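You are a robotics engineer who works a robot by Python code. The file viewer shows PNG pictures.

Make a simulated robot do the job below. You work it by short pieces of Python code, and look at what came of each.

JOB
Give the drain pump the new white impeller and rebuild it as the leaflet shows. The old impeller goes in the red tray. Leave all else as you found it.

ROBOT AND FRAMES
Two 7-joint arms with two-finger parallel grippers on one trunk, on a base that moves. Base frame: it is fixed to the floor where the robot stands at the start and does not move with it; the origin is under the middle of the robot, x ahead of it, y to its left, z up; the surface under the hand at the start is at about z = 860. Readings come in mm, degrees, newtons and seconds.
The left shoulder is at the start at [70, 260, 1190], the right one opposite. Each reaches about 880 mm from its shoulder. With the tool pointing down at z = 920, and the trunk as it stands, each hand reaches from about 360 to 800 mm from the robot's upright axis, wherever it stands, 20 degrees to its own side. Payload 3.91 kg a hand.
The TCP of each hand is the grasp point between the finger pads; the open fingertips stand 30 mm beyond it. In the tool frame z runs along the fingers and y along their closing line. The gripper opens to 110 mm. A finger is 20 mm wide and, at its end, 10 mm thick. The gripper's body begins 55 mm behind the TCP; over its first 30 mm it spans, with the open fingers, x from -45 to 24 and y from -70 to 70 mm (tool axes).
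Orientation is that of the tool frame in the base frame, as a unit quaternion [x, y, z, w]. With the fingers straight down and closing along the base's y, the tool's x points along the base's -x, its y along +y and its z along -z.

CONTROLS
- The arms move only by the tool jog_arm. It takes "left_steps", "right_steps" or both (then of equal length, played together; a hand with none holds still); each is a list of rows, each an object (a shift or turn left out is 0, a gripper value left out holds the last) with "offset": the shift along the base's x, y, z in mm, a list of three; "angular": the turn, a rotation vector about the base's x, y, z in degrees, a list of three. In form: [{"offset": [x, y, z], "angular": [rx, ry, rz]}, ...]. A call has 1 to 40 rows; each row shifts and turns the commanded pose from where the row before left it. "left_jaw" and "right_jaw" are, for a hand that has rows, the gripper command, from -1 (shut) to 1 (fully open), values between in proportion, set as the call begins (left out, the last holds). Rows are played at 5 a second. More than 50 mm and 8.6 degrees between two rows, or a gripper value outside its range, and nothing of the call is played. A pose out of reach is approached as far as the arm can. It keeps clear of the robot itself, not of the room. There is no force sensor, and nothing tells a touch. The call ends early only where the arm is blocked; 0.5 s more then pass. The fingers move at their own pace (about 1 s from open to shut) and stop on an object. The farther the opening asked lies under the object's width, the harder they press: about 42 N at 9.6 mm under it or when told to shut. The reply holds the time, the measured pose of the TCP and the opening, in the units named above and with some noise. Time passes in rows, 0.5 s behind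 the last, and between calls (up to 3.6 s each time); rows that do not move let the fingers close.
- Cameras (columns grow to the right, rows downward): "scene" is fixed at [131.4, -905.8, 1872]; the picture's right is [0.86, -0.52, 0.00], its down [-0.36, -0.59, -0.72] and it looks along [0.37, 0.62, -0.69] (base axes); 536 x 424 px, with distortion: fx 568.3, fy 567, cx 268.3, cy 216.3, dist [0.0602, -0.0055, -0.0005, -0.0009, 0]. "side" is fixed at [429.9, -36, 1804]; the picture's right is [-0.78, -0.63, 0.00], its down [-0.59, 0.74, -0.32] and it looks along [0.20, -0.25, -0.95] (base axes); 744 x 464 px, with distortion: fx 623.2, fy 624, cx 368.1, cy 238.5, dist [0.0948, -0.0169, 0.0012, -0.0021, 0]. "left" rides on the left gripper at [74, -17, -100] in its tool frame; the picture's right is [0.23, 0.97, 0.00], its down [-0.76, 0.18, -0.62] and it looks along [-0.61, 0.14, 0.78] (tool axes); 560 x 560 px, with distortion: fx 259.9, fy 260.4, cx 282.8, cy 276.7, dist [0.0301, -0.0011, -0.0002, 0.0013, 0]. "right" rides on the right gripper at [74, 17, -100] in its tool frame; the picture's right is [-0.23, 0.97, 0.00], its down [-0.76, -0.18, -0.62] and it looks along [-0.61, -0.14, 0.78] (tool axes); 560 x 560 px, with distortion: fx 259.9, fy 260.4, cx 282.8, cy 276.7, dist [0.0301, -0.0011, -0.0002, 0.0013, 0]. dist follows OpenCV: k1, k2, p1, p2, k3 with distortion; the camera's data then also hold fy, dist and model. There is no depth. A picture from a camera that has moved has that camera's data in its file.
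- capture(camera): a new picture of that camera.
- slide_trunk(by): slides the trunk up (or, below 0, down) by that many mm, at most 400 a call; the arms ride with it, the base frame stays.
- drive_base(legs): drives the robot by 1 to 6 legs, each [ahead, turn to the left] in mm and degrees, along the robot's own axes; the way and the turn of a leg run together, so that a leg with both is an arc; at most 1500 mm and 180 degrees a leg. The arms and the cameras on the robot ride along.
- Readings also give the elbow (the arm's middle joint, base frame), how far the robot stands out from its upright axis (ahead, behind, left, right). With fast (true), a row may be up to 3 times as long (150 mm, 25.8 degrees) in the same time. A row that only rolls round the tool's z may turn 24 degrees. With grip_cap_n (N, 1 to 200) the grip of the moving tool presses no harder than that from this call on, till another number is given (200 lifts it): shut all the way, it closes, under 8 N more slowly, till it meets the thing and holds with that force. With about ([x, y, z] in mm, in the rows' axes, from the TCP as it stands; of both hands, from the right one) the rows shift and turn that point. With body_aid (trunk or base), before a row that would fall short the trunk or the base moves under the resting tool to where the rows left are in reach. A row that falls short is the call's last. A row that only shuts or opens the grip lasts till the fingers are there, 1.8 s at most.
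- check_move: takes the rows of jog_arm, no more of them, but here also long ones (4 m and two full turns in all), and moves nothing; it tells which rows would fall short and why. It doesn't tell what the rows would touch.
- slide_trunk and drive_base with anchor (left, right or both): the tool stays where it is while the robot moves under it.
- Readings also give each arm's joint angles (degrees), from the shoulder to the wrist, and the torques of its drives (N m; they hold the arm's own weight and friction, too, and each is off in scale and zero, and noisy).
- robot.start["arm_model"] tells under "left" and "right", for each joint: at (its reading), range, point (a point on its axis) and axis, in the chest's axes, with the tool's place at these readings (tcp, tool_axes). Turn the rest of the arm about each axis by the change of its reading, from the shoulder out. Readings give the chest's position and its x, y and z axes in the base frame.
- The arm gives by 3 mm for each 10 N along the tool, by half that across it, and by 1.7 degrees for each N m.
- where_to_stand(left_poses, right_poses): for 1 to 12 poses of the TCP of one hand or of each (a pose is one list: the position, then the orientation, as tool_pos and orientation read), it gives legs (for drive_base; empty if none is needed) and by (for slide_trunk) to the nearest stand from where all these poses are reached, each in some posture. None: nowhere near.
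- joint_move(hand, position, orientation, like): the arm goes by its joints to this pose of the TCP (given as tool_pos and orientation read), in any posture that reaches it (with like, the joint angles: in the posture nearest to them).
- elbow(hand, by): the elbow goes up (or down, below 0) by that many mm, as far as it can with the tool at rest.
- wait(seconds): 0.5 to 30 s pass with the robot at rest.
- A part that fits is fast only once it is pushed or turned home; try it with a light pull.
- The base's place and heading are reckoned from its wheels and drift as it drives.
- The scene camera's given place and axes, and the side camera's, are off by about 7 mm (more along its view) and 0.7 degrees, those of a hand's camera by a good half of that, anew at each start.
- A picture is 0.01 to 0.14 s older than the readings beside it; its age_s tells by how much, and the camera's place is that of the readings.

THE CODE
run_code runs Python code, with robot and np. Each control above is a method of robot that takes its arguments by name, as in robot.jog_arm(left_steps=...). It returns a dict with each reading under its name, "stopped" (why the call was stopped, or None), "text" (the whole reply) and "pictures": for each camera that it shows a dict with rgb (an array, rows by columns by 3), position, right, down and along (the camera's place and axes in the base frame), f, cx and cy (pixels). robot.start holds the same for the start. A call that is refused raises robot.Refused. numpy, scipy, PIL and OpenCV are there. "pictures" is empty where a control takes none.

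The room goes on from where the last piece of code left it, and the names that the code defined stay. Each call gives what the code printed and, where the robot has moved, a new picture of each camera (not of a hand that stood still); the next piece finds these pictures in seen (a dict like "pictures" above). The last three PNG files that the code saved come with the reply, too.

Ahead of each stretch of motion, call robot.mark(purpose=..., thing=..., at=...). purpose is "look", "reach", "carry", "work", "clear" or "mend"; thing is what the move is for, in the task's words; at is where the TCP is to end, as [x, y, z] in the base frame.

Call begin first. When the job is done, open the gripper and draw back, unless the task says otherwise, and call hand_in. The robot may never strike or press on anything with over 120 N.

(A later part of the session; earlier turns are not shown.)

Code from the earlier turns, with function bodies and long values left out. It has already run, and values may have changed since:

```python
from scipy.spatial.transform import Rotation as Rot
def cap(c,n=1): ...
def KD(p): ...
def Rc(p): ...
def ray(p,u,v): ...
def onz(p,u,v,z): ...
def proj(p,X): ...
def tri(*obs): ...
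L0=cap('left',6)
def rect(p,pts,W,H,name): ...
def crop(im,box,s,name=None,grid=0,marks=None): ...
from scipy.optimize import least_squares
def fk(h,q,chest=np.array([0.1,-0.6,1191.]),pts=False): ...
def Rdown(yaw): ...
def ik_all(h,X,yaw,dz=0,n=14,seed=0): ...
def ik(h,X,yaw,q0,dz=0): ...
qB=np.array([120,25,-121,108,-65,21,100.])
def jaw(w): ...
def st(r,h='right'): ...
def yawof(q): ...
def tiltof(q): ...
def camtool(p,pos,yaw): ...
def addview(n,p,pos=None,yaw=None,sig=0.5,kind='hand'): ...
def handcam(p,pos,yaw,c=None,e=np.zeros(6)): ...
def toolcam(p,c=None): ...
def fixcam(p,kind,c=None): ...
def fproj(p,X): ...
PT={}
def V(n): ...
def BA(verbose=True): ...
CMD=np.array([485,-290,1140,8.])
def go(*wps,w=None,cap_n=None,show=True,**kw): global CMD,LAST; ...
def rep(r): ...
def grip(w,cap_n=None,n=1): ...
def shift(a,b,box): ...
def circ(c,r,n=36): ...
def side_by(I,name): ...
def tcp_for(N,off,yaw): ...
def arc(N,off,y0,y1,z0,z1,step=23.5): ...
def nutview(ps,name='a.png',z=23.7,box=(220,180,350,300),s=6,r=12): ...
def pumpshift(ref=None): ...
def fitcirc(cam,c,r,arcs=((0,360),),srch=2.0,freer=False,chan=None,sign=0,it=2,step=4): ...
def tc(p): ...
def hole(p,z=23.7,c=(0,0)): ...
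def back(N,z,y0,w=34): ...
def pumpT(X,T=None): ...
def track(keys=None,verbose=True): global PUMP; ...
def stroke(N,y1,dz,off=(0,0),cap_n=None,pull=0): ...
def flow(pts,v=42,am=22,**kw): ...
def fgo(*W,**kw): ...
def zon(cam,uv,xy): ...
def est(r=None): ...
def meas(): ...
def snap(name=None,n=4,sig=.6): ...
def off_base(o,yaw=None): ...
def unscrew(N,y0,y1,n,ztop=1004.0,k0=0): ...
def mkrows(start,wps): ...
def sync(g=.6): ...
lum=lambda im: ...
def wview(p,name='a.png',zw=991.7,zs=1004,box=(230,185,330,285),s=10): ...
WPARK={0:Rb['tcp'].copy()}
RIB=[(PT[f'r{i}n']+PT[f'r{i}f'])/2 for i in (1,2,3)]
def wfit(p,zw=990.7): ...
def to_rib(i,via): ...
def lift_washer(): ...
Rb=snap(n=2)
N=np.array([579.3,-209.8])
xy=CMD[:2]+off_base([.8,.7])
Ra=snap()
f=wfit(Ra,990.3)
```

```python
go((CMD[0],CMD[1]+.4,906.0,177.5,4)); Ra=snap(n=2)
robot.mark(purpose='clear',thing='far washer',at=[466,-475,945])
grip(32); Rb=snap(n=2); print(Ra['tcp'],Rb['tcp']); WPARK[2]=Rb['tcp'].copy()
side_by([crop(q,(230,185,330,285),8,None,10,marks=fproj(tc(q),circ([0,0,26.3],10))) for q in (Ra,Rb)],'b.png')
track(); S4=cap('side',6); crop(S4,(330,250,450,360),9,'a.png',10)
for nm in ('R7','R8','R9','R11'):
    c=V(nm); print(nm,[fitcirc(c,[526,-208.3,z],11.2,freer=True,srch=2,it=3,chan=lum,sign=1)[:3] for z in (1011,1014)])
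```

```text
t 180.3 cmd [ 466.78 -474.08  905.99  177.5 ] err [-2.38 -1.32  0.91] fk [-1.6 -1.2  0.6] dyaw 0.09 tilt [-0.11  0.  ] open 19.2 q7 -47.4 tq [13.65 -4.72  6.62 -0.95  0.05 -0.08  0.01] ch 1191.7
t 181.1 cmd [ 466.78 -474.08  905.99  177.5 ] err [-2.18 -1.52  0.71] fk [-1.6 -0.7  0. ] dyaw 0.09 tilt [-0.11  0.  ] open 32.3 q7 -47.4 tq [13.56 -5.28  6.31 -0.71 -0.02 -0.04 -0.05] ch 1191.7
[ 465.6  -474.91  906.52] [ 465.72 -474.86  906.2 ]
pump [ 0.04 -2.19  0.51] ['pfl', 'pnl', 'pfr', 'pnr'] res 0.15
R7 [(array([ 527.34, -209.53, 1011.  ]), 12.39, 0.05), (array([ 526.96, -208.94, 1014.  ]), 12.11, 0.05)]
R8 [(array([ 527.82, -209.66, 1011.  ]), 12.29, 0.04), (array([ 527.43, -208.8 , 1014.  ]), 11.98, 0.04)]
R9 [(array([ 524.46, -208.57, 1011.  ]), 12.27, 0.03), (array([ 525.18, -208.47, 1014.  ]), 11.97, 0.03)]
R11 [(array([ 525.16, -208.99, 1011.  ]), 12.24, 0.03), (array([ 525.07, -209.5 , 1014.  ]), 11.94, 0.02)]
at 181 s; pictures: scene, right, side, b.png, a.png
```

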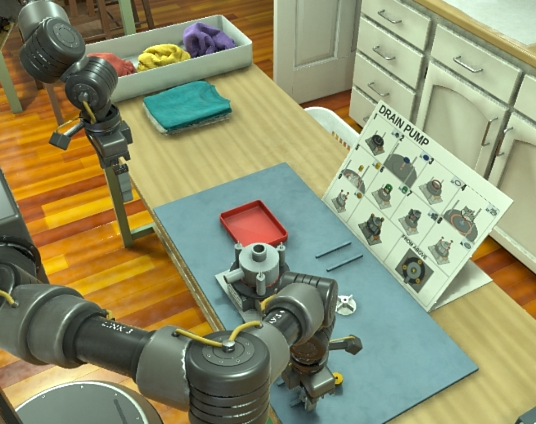

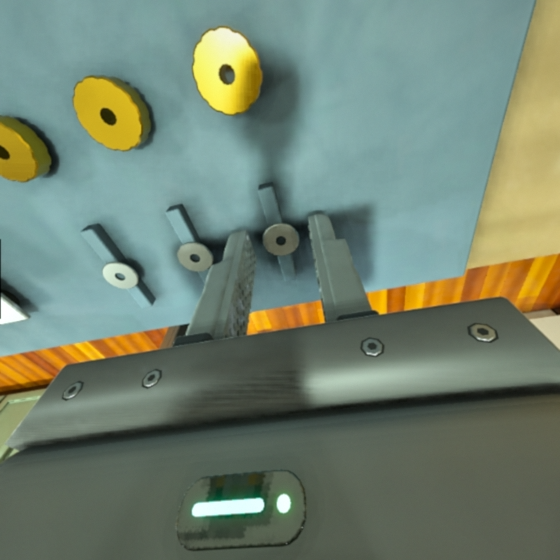

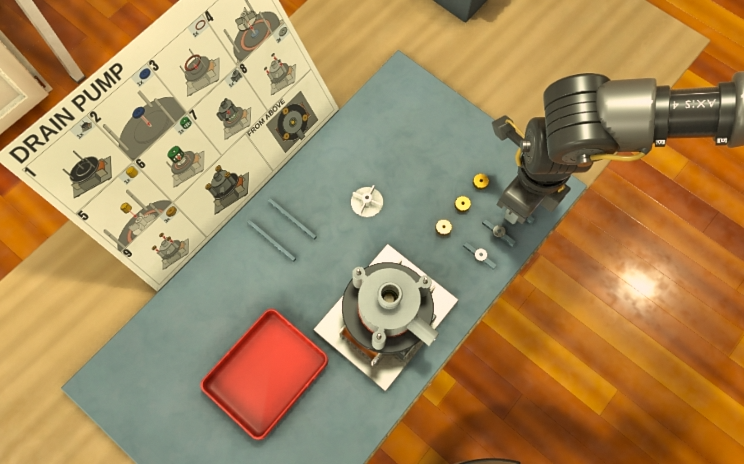

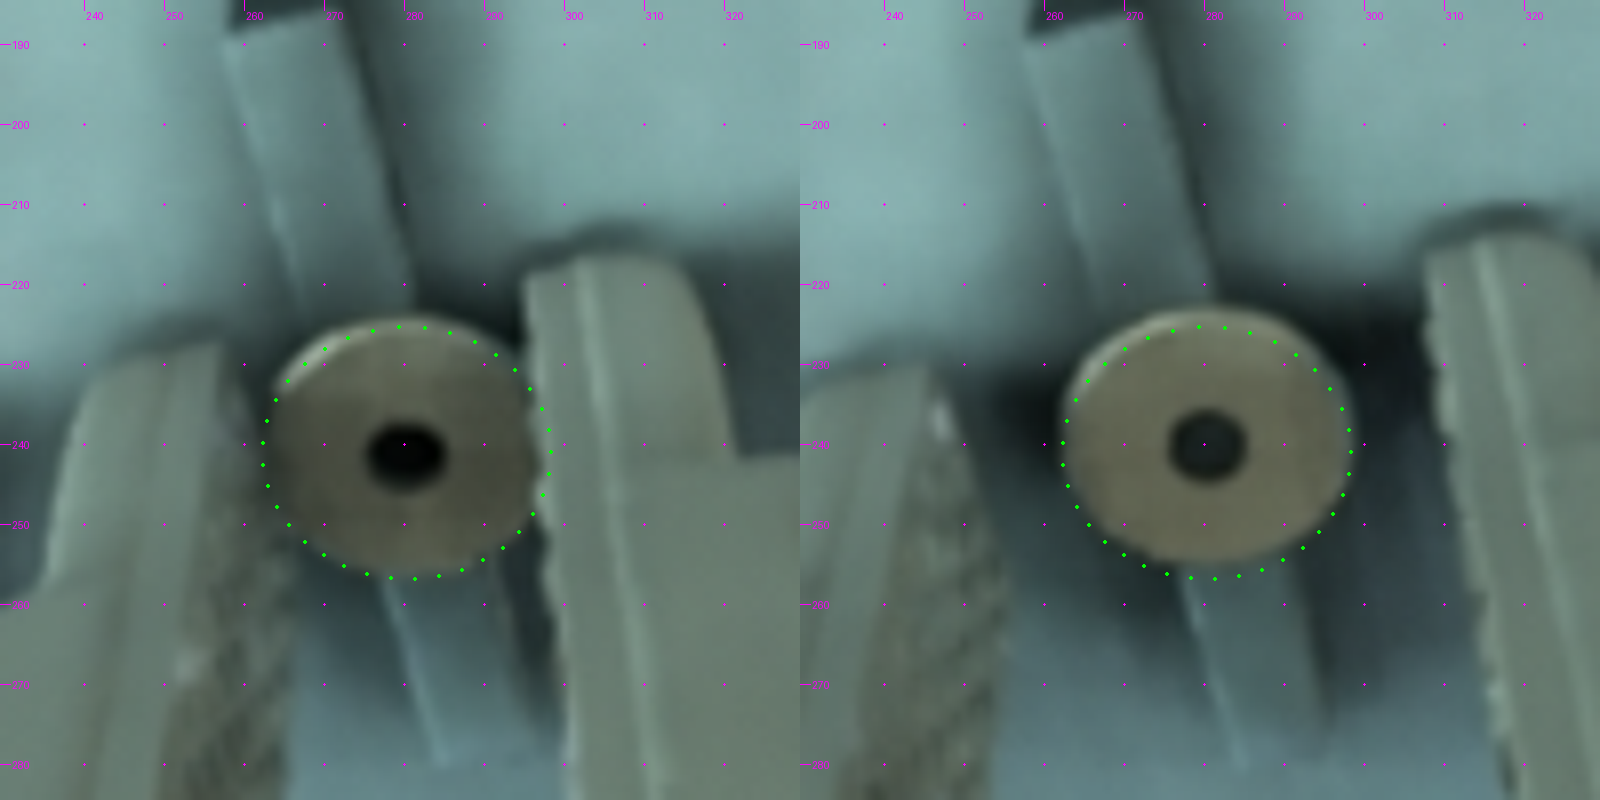

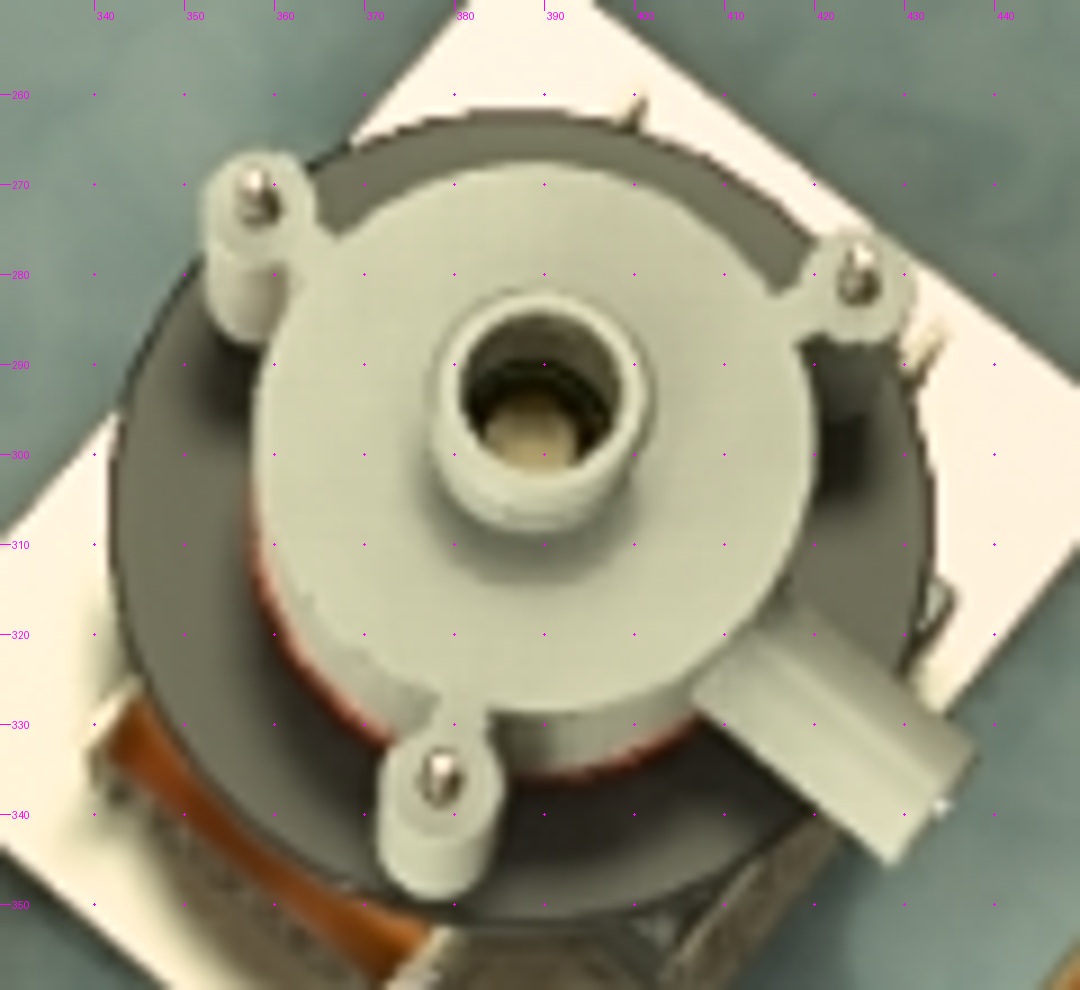

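```python
HC=np.array([526.1,-208.9])
robot.mark(purpose='reach',thing='pump housing',at=[*HC,985])
go((CMD[0],CMD[1],925,177.5,20),w=32,show=False) if False else None
fgo(*flow([(CMD[0],CMD[1],950,177),(475,-440,1035,140),(510,-300,1090,55),(HC[0]-1,HC[1]-4,1085,3),(HC[0],HC[1],1055,0)]),w=104,cap_n=200)
Ra=snap('R13'); print(Ra['tcp'])
for z in (988,): print(fitcirc(Ra,[*HC,z],42,((-60,-20),(20,60),(140,165),(195,225),(260,300)),freer=True,srch=3,it=3))
print(fitcirc(Ra,[*HC,1014],12,freer=True,srch=3,it=3,chan=lum,sign=1))
crop(Ra,(160,110,400,320),5,'a.png',10,marks=fproj(Ra,np.r_[circ([*HC,988],42),circ([*HC,1014],12)]))
```

```text
t 184.0 cmd [ 526.08 -208.88 1054.99   -0.  ] err [ 1.72 -2.72 -1.09] fk [ 2.1 -2.3 -0.9] dyaw 0.11 tilt [-0.23 -0.11] open 103.6 q7 163.9 tq [16.64 -1.81  6.03 -3.68  0.09 -0.17  0.01] ch 1190.5
[ 528.73 -211.05 1054.06]
(array([ 526.76, -208.45,  988.  ]), 41.81, 0.14, 45)
(array([ 526.62, -208.41, 1014.  ]), 11.92, 0.03, 90)
at 184 s; pictures: scene, right, side, a.png
```

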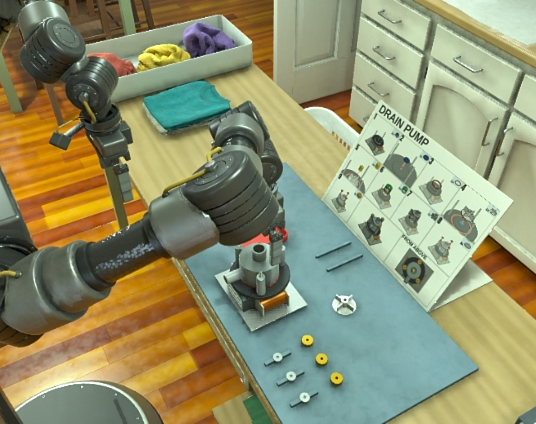

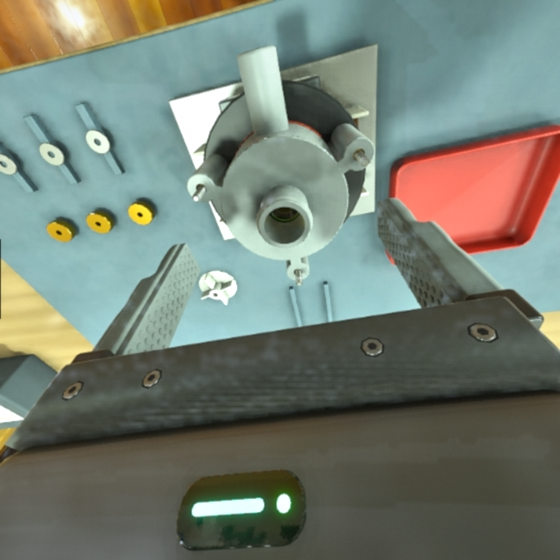

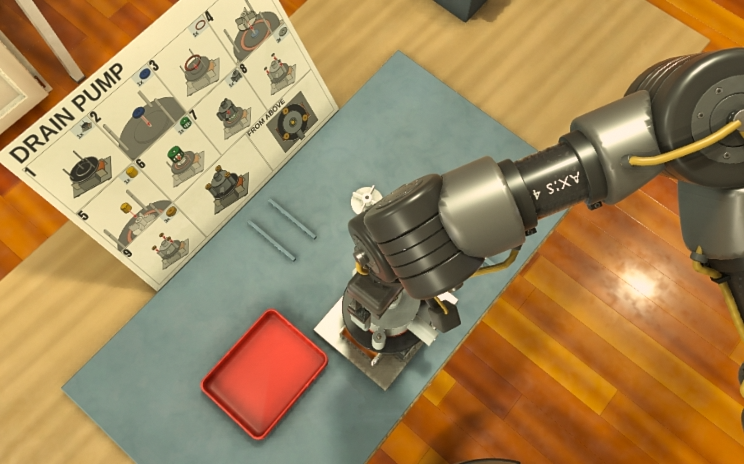

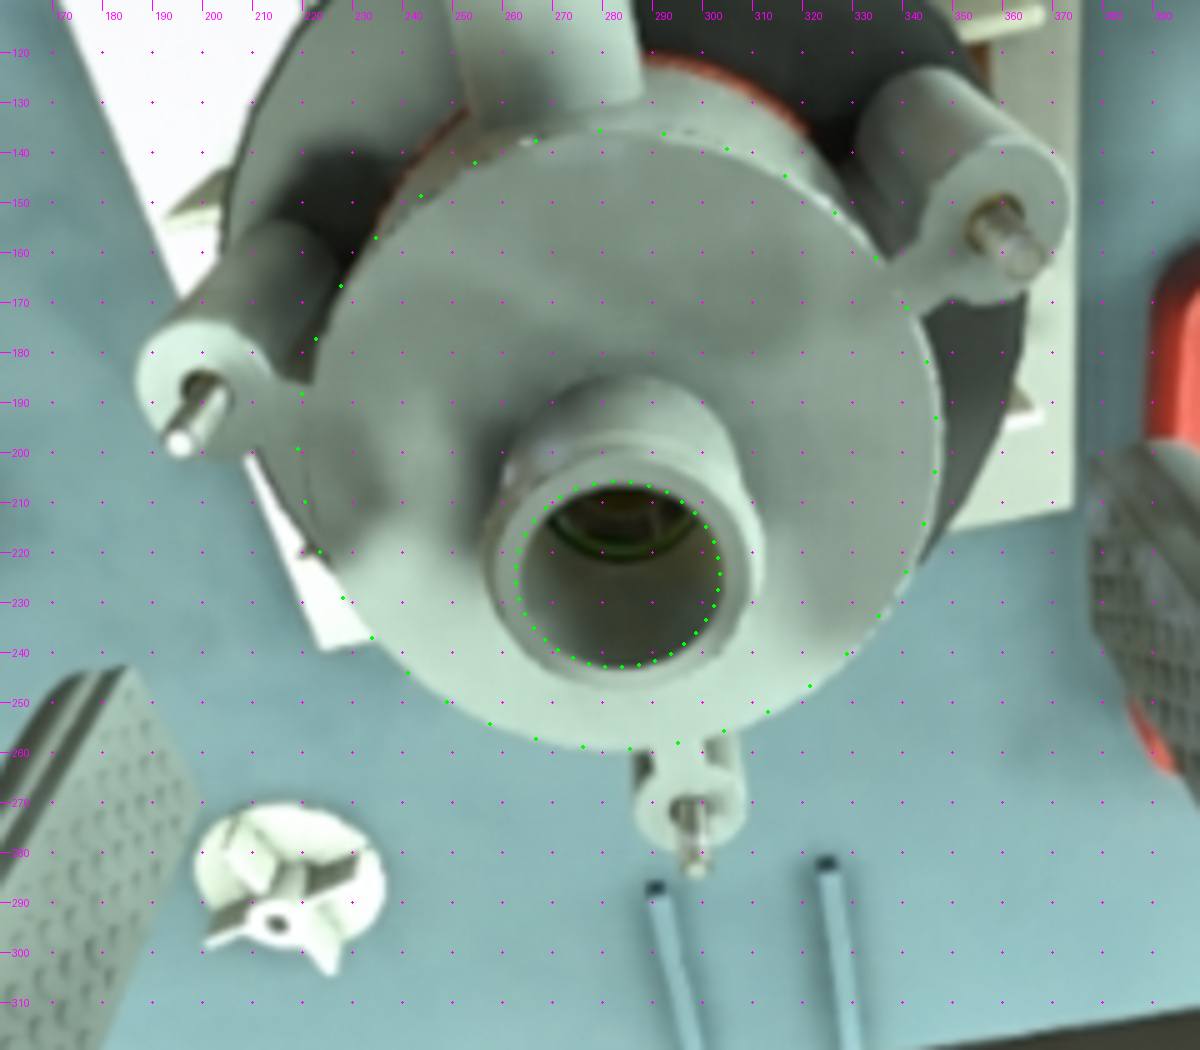

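```python
R13=Ra
go((525.5,-207.6,1025,0,30),(525.5,-207.6,985,0,20))
Ra=snap('R14'); print(Ra['tcp'])
def hfit(p,ztop):
    T=tc(p); z=p['tcp'][2]-ztop
    f=fitcirc(T,[0,0,z],41.8,((-40,-18),(18,45)),srch=3,it=3); g=fitcirc(T,[0,0,z-26],11.95,((-110,110),),srch=3,it=3,chan=lum,sign=1); print('body',f,'spout',g); return f,g
f,g=hfit(Ra,988)
z=Ra['tcp'][2]-988
crop(Ra,(100,100,460,370),4,'a.png',10,marks=fproj(tc(Ra),np.r_[circ([0,0,z],42),circ([0,0,z-26],12)]))
```

```text
t 185.5 cmd [ 525.48 -207.58  984.99   -0.  ] err [-0.78 -1.22 -2.09] fk [-1.5 -1.5 -3.3] dyaw 0.11 tilt [-0.23 -0.11] open 103.6 q7 166.1 tq [17.91 -0.24  6.43 -2.37 -0.05 -0.08  0.08] ch 1189.2
[ 525.2  -208.99  982.2 ]
body (array([ 0.46, -0.33, -5.8 ]), 41.8, 0.09, 13) spout (array([ -0.1 ,   0.27, -31.8 ]), 11.95, 0.45, 55)
at 185 s; pictures: scene, right, side, a.png
```

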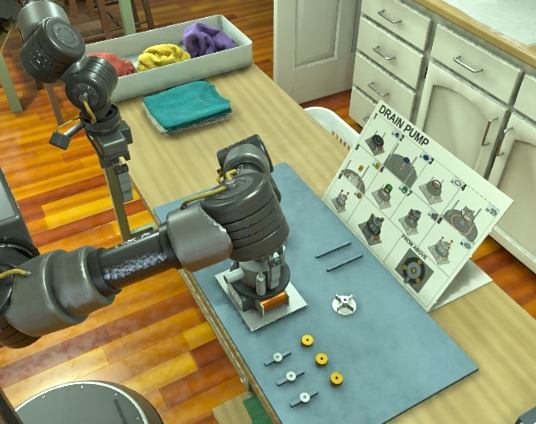

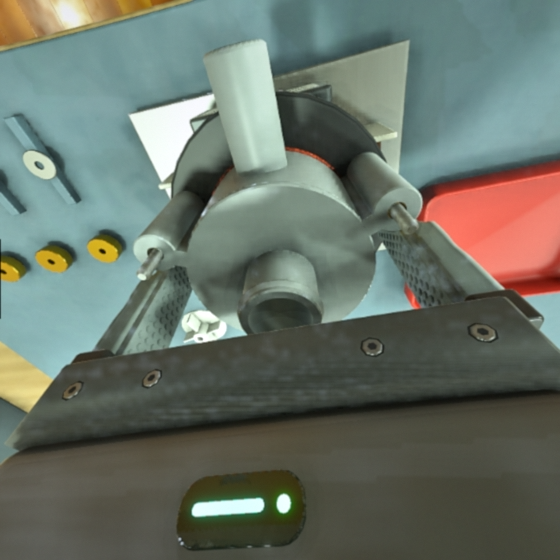

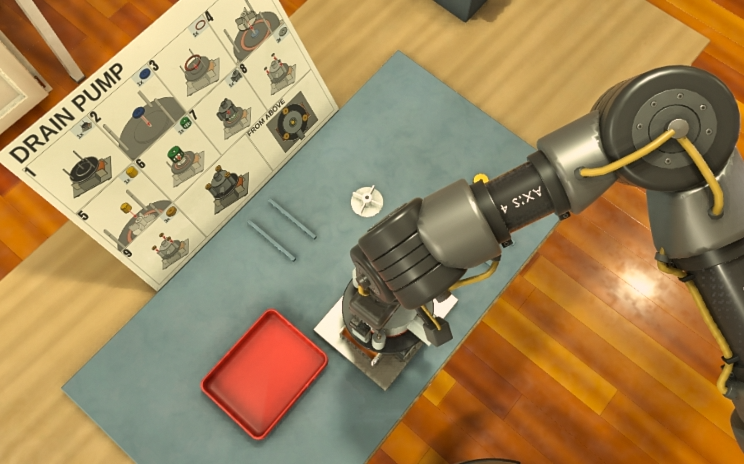

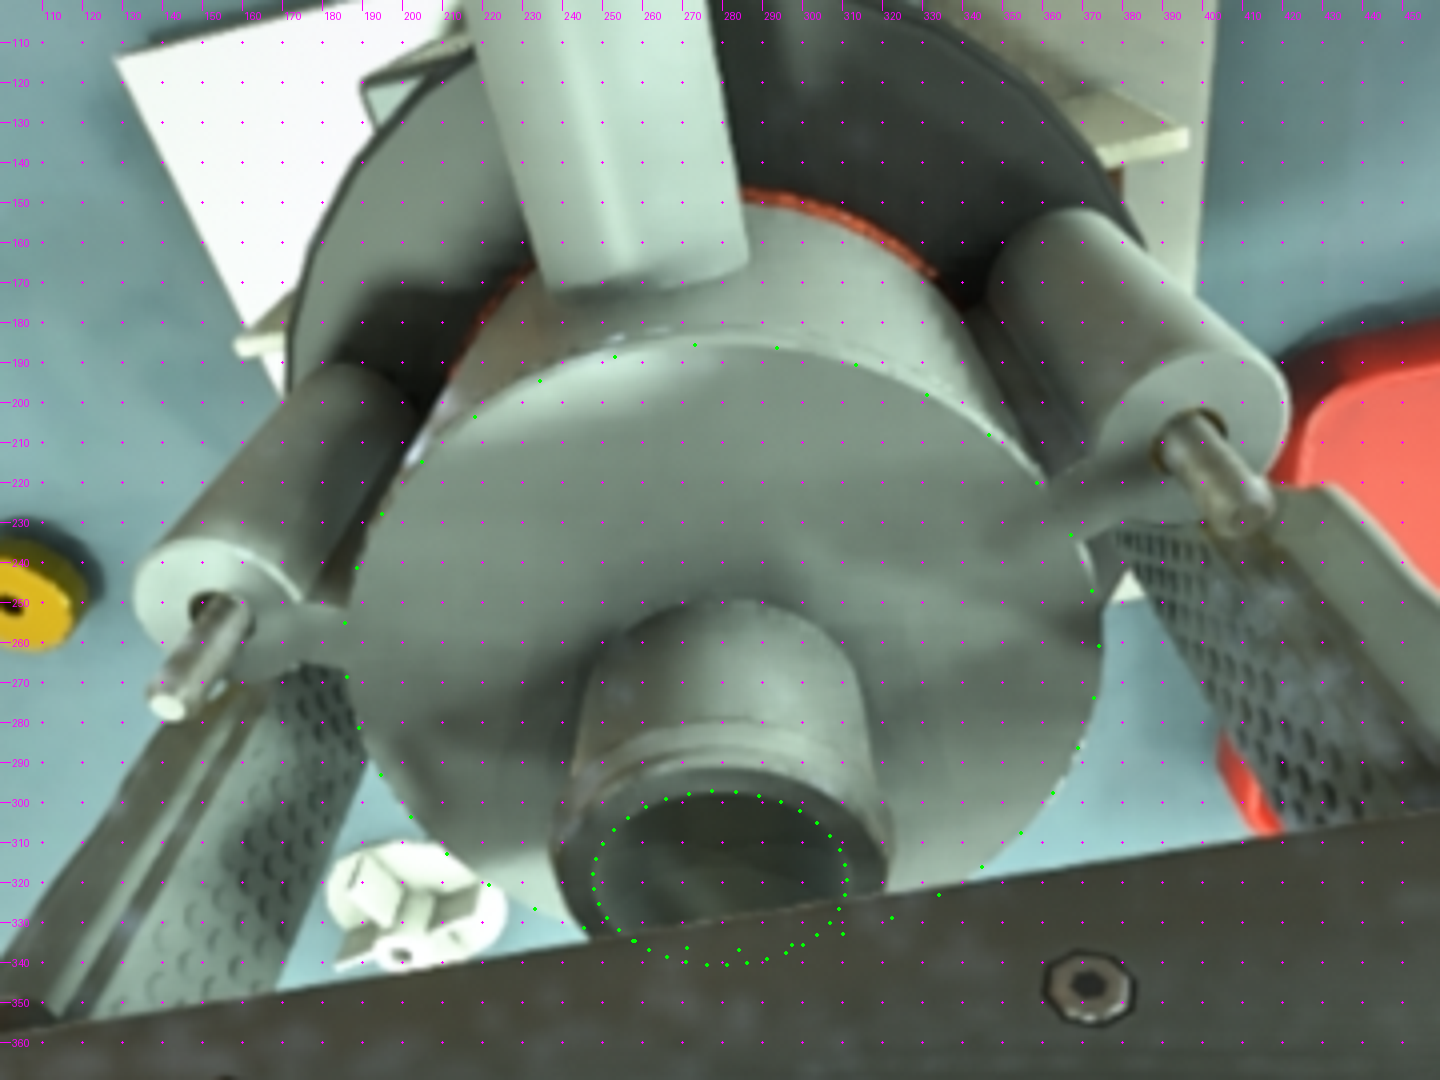

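```python
R14=Ra
go((CMD[0]+.3,CMD[1]+.5,CMD[2],0),w=90,show=False); grip(0,cap_n=30)
H0=snap('H0',n=6); print(H0['tcp'])
robot.mark(purpose='carry',thing='pump housing, to the mat',at=[640,-505,925])
go((*CMD[:2],CMD[2]+5,0,2.5)); H1=snap('H1',n=6); print(H1['tcp'])
side_by([crop(q,(110,90,440,300),2.6,None,20) for q in (H0,H1)],'a.png'); track()
print(shift(H0,H1,(115,100,160,140)),shift(H0,H1,(380,30,420,70)),shift(H0,H1,(230,230,330,310)))
```

```text
t 187.2 cmd [ 525.78 -207.08  984.99   -0.  ] err [-0.98 -1.02 -2.59] fk [-1.3 -1.6 -2.8] dyaw 0.23 tilt [-0.23 -0.12] open 83.7 q7 166.1 tq [17.34 -0.77  5.7  -2.25 -0.05 -0.03  0.09] ch 1189.2
[ 525.5  -207.91  982.48]
t 188.0 cmd [ 525.78 -207.08  989.99   -0.  ] err [-0.18 -0.92 -3.99] fk [-0.9 -1.3 -3.5] dyaw 0.11 tilt [-0.23 -0.11] open 83.7 q7 166.0 tq [18.34 -1.53  6.13 -2.74  0.07 -0.06  0.01] ch 1189.2
[ 525.94 -207.78  986.81]
pump not tracked ['pfl']
[ 1.91 -2.32] [-2.95 -1.33] [-0.04 -0.08]
at 188 s; pictures: scene, right, side, a.png
```

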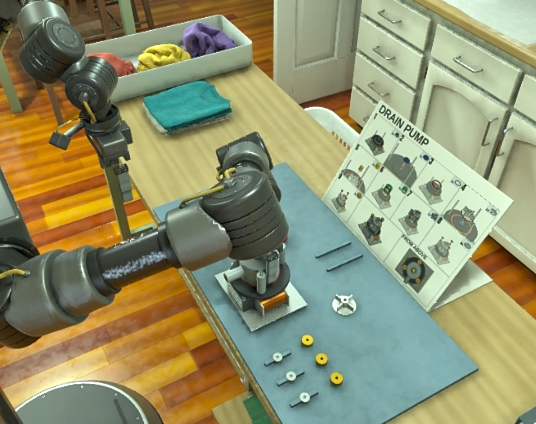

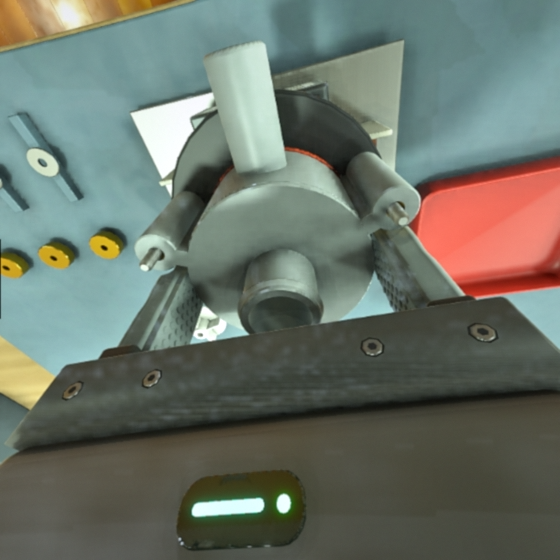

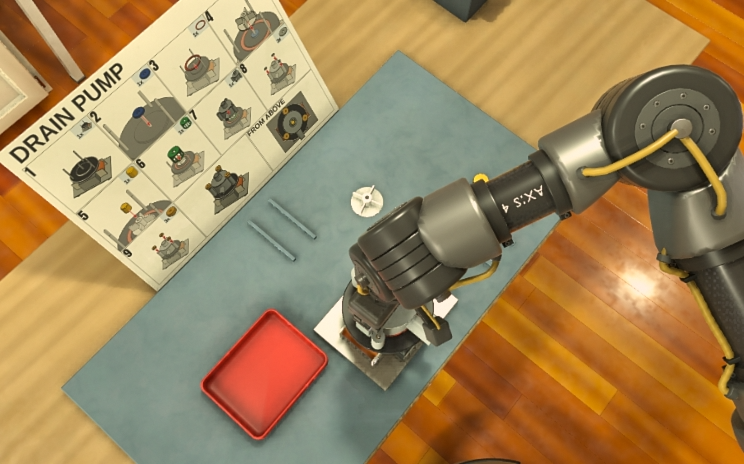

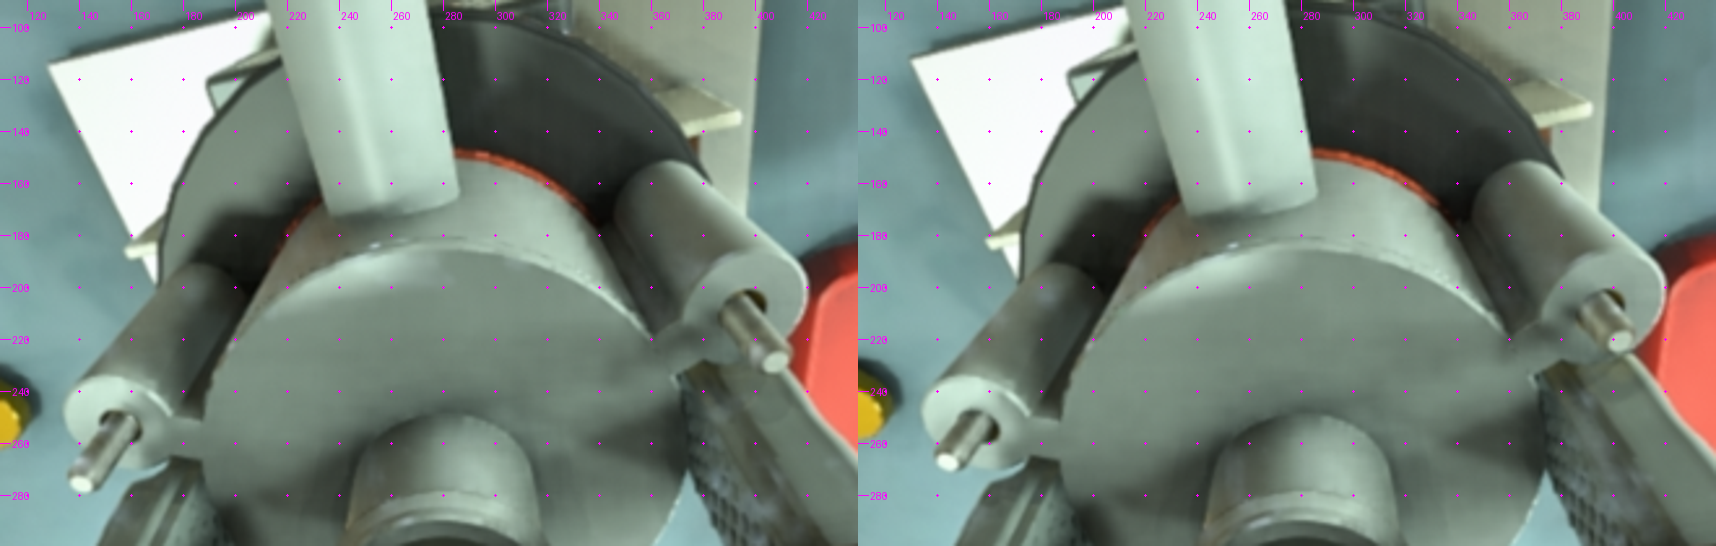

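```python
red=lambda im:im[...,0]-im[...,1]
for z in (925,930,935):
    print(z,fitcirc(V('R4'),[*PT['inl'][:2],z],44,((235,300),),srch=4,it=3,chan=red,sign=-1,freer=False), fitcirc(V('R12'),[*HC,z],44,((-50,-20),(18,40)),srch=4,it=3,chan=red,sign=-1))
go((*CMD[:2],1040,0,10)); H2=snap('H2',n=6); print(H2['tcp'])
crop(H2,(110,30,440,300),4,'a.png',20); crop(cap('scene',6),(205,205,325,340),8,'b.png',10)
```

```text
925 (array([ 527.28, -200.9 ,  925.  ]), 44.0, 0.12, 17) (array([ 520.71, -207.63,  925.  ]), 44.0, 0.12, 14)
930 (array([ 526.45, -202.97,  930.  ]), 44.0, 0.06, 17) (array([ 522.62, -208.25,  930.  ]), 44.0, 0.12, 14)
935 (array([ 525.39, -205.08,  935.  ]), 44.0, 0.05, 17) (array([ 524.5 , -208.76,  935.  ]), 44.0, 0.07, 14)
t 189.5 cmd [ 525.78 -207.08 1039.99   -0.  ] err [ 0.92 -1.02 -0.89] fk [ 0.8 -0.6  0.3] dyaw 0.11 tilt [-0.23 -0.11] open 83.7 q7 164.7 tq [17.31 -0.96  6.28 -3.26 -0.15  0.05  0.  ] ch 1190.9
[ 526.92 -208.22 1039.89]
at 190 s; pictures: scene, right, side, a.png, b.png
```

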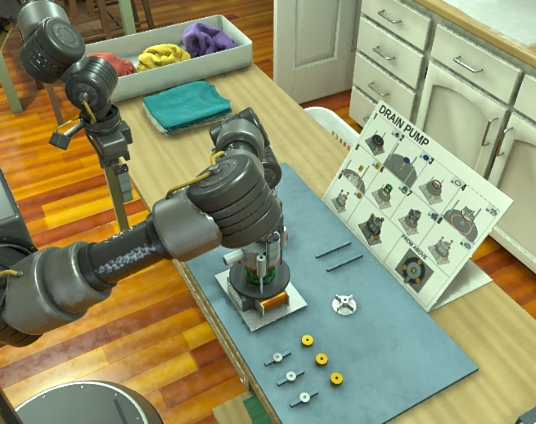

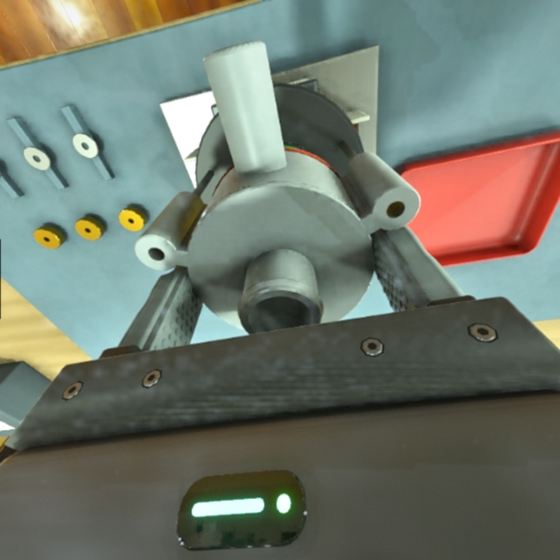

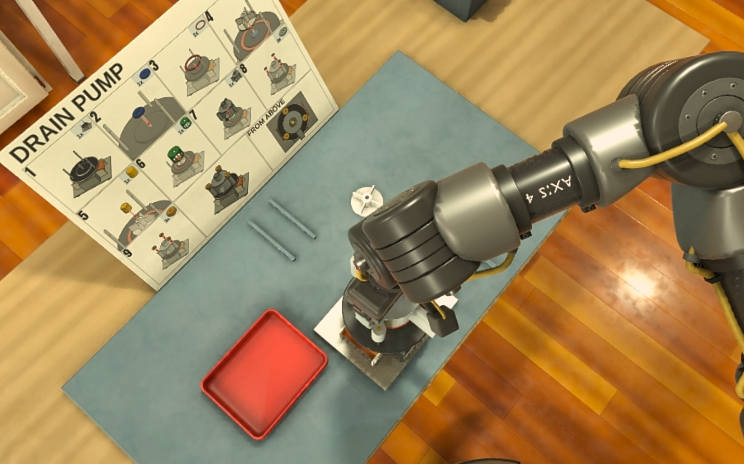

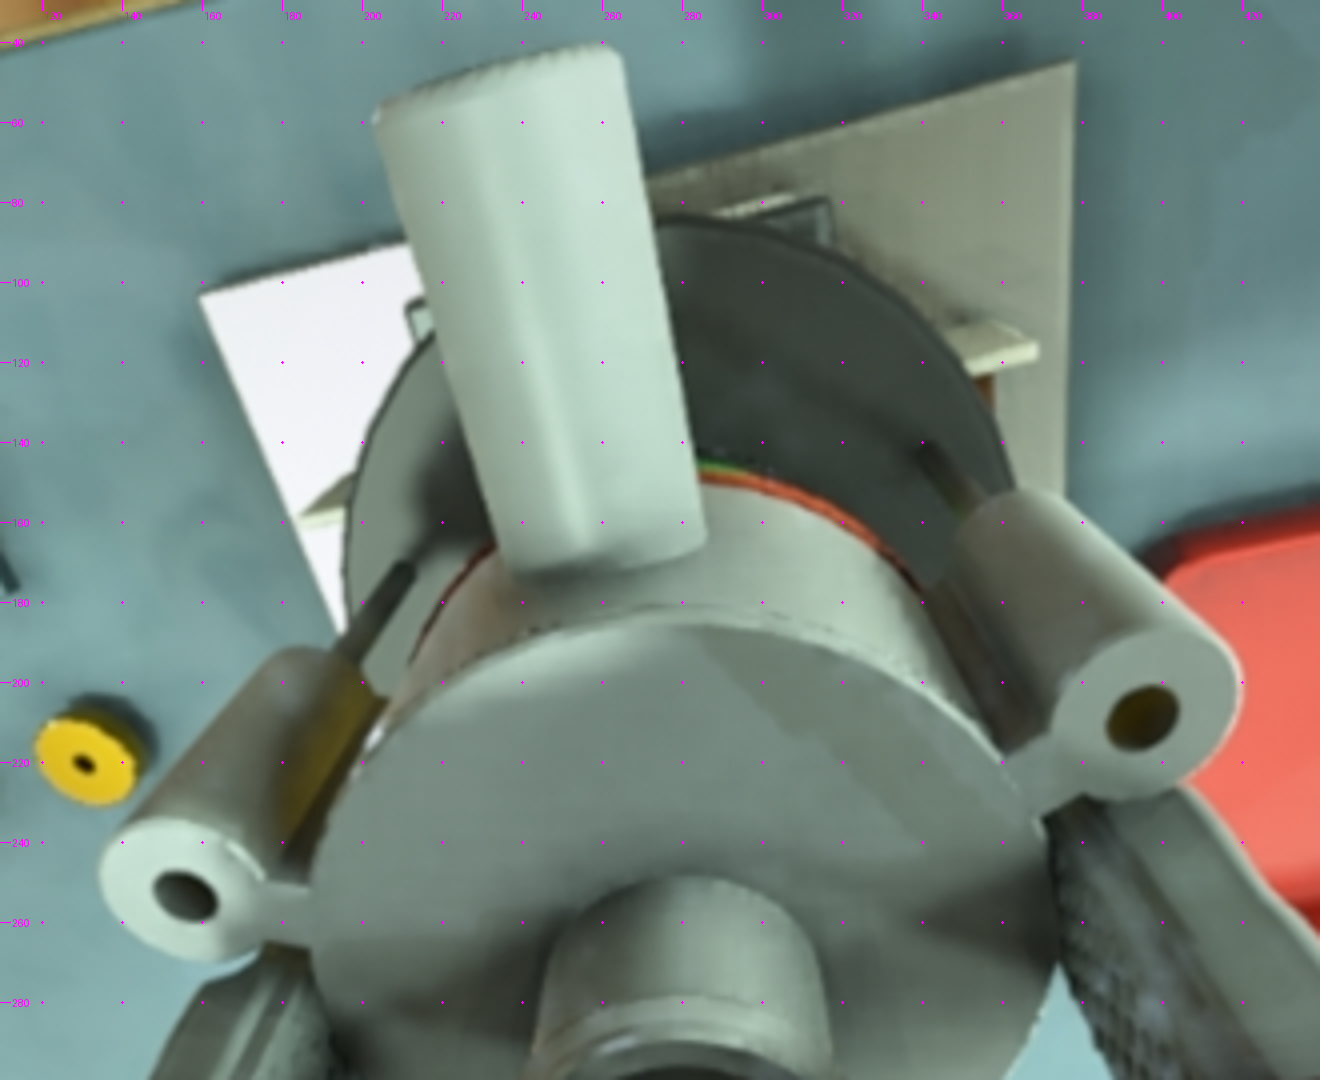

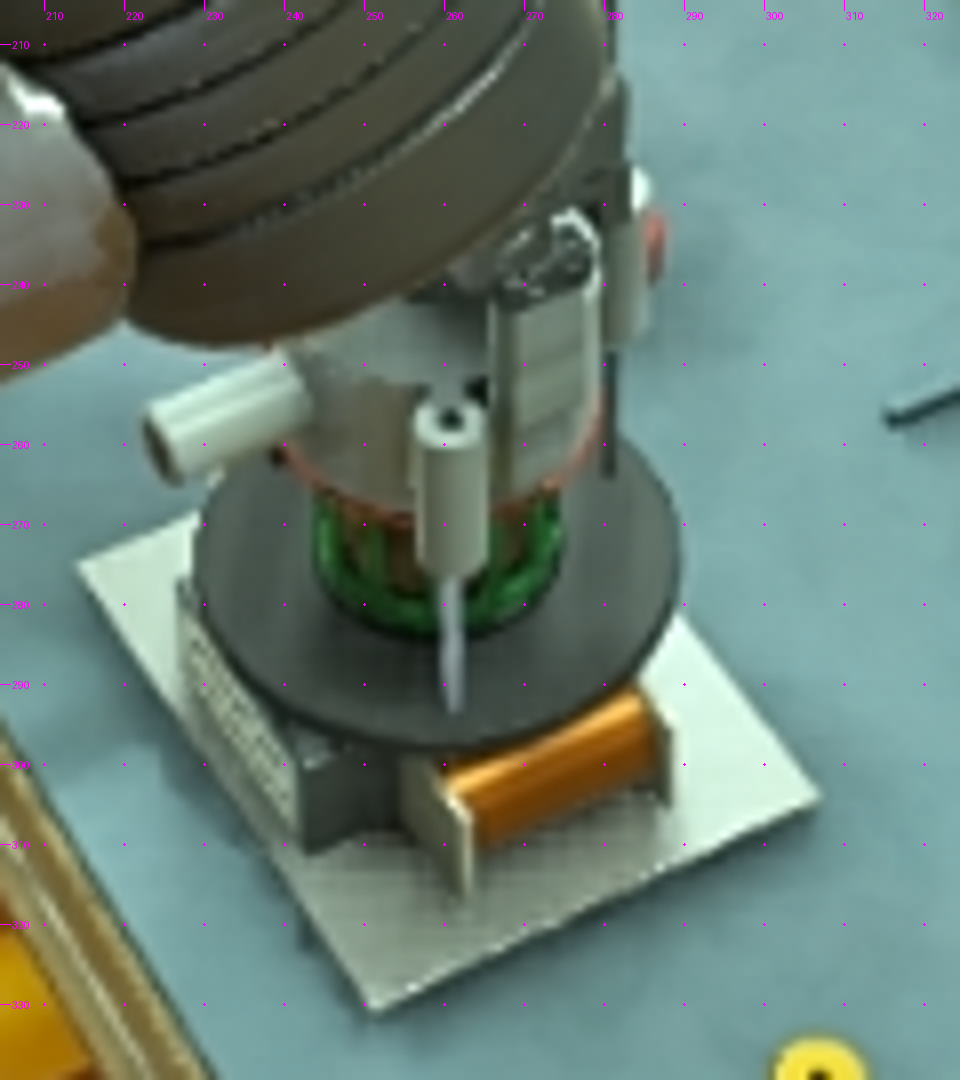

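```python
C4=fixcam(cap('scene',8),'scene'); Sx=fixcam(S4,'side')
SR=np.array([500.7,-256.9])
print('flange',zon(C4,(261,292.8),SR),'boss top',zon(C4,(260.6,256.7),SR+[1,0]))
for nm,(a,b,c) in dict(l1n=((314.2,236.3),(327,269.3),(99,217)),l2n=((294.3,258.7),(315.7,255.7),(120.5,256.7))).items():
    print(nm,tri((Sx,*a),(C4,*b),(V('R4'),*c)),onz(Sx,*a,877),onz(V('R4'),*c,877))
print(onz(Sx,270,199.5,877),onz(Sx,249,221.5,877),onz(C4,362,254.3,877),onz(C4,350.3,242,877))
print(onz(R13,290.7,288.5,877),onz(R13,325,283.7,877))
for tgt in [(730,-212,925),(735,-212,925),(730,-212,905)]:
    rows,_=mkrows(CMD,[(*CMD[:2],1070,0,100),(700,-212,1070,0,100),(tgt[0],tgt[1],1000,0,100),(*tgt,0,100)])
    print(tgt,robot.check_move(right_steps=rows)['text'],ik('right',np.array(tgt,float),0,qB))
crop(S4,(235,185,335,275),10,'a.png',10)
```

```text
flange (np.float64(935.23), array([-0.34,  0.01])) boss top (np.float64(1046.98), array([-0.04,  0.  ]))
l1n (array([ 689.97, -235.71,  877.76]), [np.float64(0.2568350252190367), np.float64(0.9078740089528589), np.float64(1.0317691671917246)]) [ 689.95 -235.75  877.  ] [ 691.78 -234.74  877.  ]
l2n (array([ 690.34, -188.58,  879.97]), [np.float64(1.2092258952836439), np.float64(1.1397681598839922), np.float64(1.7023038842158245)]) [ 690.12 -188.36  877.  ] [ 694.95 -186.06  877.  ]
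[ 785.37 -238.93  877.  ] [ 786.08 -190.07  877.  ] [ 787.59 -240.29  877.  ] [ 788.21 -193.81  877.  ]
[ 692.02 -235.03  877.  ] [ 693.99 -187.1   877.  ]
(730, -212, 925) right hand would fall short: row 3, 4, 5 (row 3: joint 3 at its end (1 is at the shoulder); short by 10.0 mm and 0.0 degrees; another posture of the arm reaches the last pose; with body_aid the robot looks for a place from which the rows are in reach) (array([  95.88,   -4.83, -161.15,   26.76,  -43.02,   62.72,  147.11]), np.float64(0.43970998922909876))
(735, -212, 925) right hand would fall short: row 3, 4, 5 (row 3: joint 3 at its end (1 is at the shoulder); short by 10.0 mm and 0.0 degrees; another posture of the arm reaches the last pose; with body_aid the robot looks for a place from which the rows are in reach) (array([  95.25,   -5.18, -164.43,   25.37,  -38.05,   65.18,  151.21]), np.float64(0.4865762354131013))
(730, -212, 905) right hand would fall short: row 3, 4, 5 (row 3: joint 3 at its end (1 is at the shoulder); short by 10.0 mm and 0.0 degrees; another posture of the arm reaches the last pose; with body_aid the robot looks for a place from which the rows are in reach) (array([  93.63,   -4.9 , -161.73,   25.53,  -41.  ,   62.09,  148.54]), np.float64(0.4646643319600044))
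at 190 s; pictures: scene, side, a.png
```

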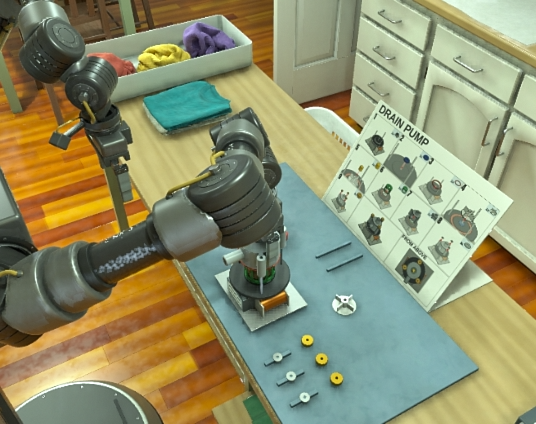

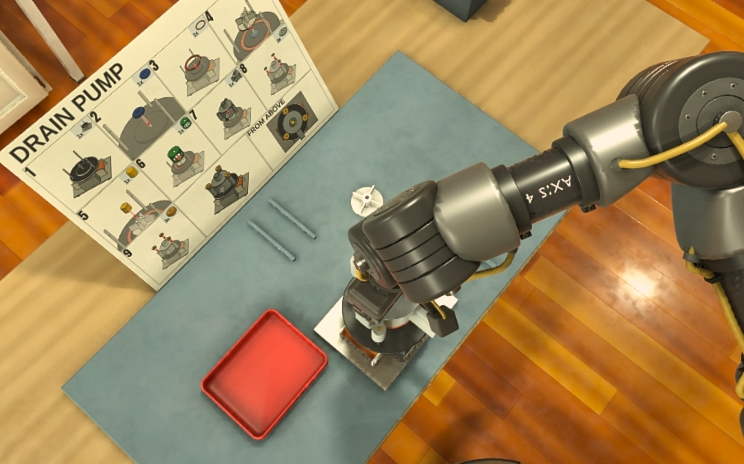

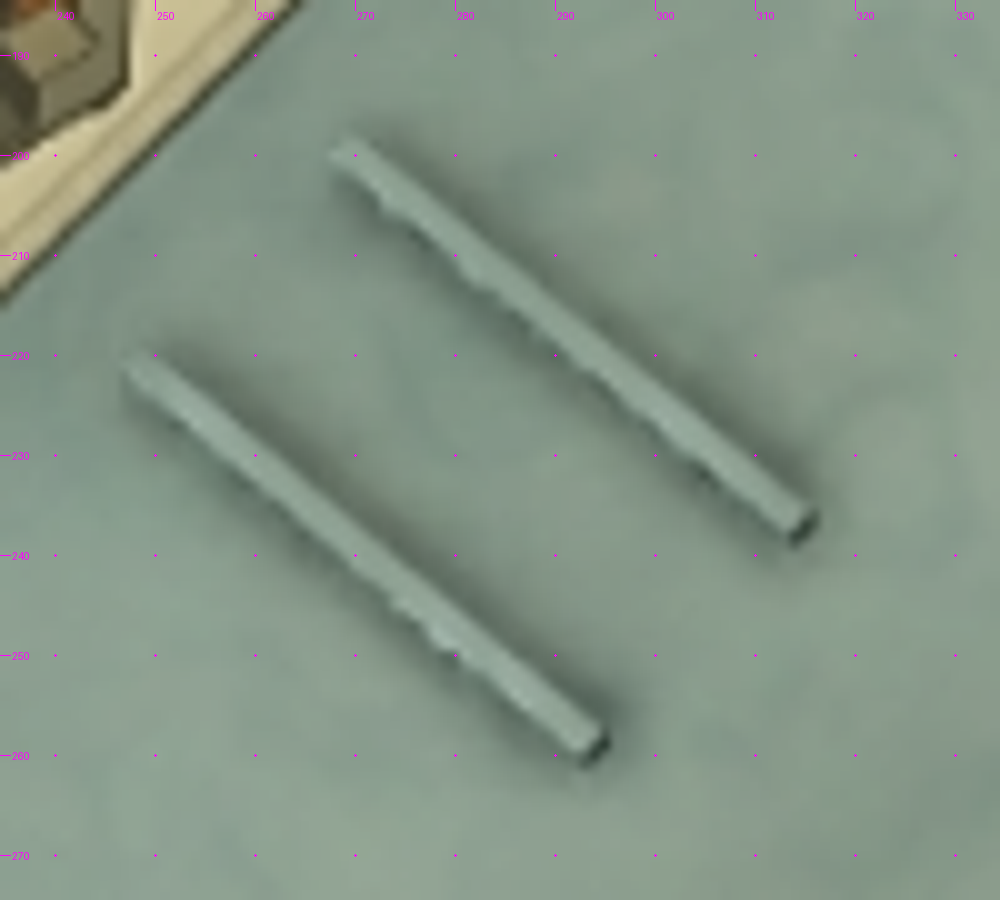

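```python
def ik3(X,yaw,q3,q0,dz=0):
    Rt=Rdown(yaw).as_matrix()
    def f(v):
        q=np.r_[v[:2],q3,v[2:]]; x,R=fk('right',q,np.array([0,0,1191.+dz])); return np.r_[x-X,300*Rot.from_matrix(R@Rt.T).as_rotvec()]
    s=least_squares(f,np.r_[q0[:2],q0[3:]]); return np.r_[s.x[:2],q3,s.x[2:]],np.linalg.norm(s.fun)
print(LAST['right_joint angles'],LAST['right_elbow'])
for X in [(700,-212,1070),(732,-213,980),(732,-213,925),(732,-213,900)]:
    print(X)
    for q3 in (-110,-120,-130,-140,-146):
        q,e=ik3(np.array(X,float),0,q3,np.array([105,5,q3,50,-65,40,140.])); print('   ',q.round(),round(e,1),fk('right',q,pts=True)[2][3].round())
for path in ([(526,-208,1068),(600,-210,1066),(665,-211,1050),(700,-212,1010),(728,-213,960),(732,-213,925)],):
    rows,_=mkrows(CMD,[(*w,0,40) for w in path]); print(len(rows),robot.check_move(right_steps=rows)['text'])
for z in (100,200,300,400): print(z,onz(L0,277,131,z),onz(L0,318,83,z),onz(L0,465,187,z))
```

```text
[120.5, 25.2, -117.4, 102.7, -70.9, 24.0, 164.7] [382.8, -397.6, 1361.0]
(700, -212, 1070)
    [ 106.    0. -110.   21.  -96.   23.  107.] 22.3 [ 437. -234. 1283.]
    [ 107.    0. -120.   24.  -92.   33.  110.] 19.6 [ 436. -234. 1287.]
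    [ 109.   -1. -130.   28.  -87.   43.  114.] 15.9 [ 434. -232. 1293.]
    [ 110.   -2. -140.   32.  -79.   53.  120.] 10.7 [ 432. -230. 1301.]
    [ 111.   -2. -146.   34.  -73.   58.  125.] 6.5 [ 431. -227. 1305.]
(732, -213, 980)
    [  97.    0. -110.   19.  -86.   20.  109.] 35.2 [ 447. -234. 1227.]
    [  98.   -0. -120.   22.  -82.   30.  113.] 32.0 [ 447. -233. 1230.]
    [  99.   -1. -130.   25.  -77.   39.  118.] 27.8 [ 446. -231. 1234.]
    [ 101.   -2. -140.   27.  -70.   48.  125.] 22.1 [ 445. -228. 1237.]
    [ 101.   -3. -146.   28.  -64.   53.  129.] 17.7 [ 445. -225. 1239.]
(732, -213, 925)
    [  92.    0. -110.   18.  -81.   19.  109.] 33.5 [ 449. -233. 1194.]
    [  93.   -0. -120.   21.  -77.   28.  114.] 30.3 [ 448. -231. 1196.]
    [  94.   -1. -130.   23.  -72.   37.  120.] 26.0 [ 448. -229. 1199.]
    [  95.   -2. -140.   25.  -66.   46.  127.] 20.2 [ 448. -226. 1201.]
    [  96.   -3. -146.   26.  -61.   51.  131.] 15.9 [ 448. -224. 1202.]
(732, -213, 900)
    [  90.    0. -110.   17.  -79.   18.  110.] 34.0 [ 448. -232. 1178.]
    [  91.   -0. -120.   20.  -75.   27.  115.] 30.7 [ 448. -231. 1181.]
    [  92.   -1. -130.   22.  -70.   36.  121.] 26.4 [ 448. -229. 1183.]
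    [  93.   -2. -140.   24.  -64.   45.  127.] 20.6 [ 448. -225. 1185.]
    [  93.   -3. -146.   25.  -59.   50.  132.] 16.4 [ 448. -223. 1185.]
10 right hand would fall short: row 8, 9 (row 8: joint 3 at its end (1 is at the shoulder); short by 10.0 mm and 0.0 degrees; another posture of the arm reaches the last pose; with body_aid the robot looks for a place from which the rows are in reach)
100 [438.41  -6.26 100.  ] [259.99 104.74 100.  ] [469.27 857.   100.  ]
200 [421.66  -8.14 200.  ] [258.48  93.38 200.  ] [449.88 781.38 200.  ]
300 [404.91 -10.02 300.  ] [256.97  82.01 300.  ] [430.5  705.77 300.  ]
400 [388.16 -11.91 400.  ] [255.46  70.65 400.  ] [411.11 630.15 400.  ]
at 190 s; pictures: scene, side
```

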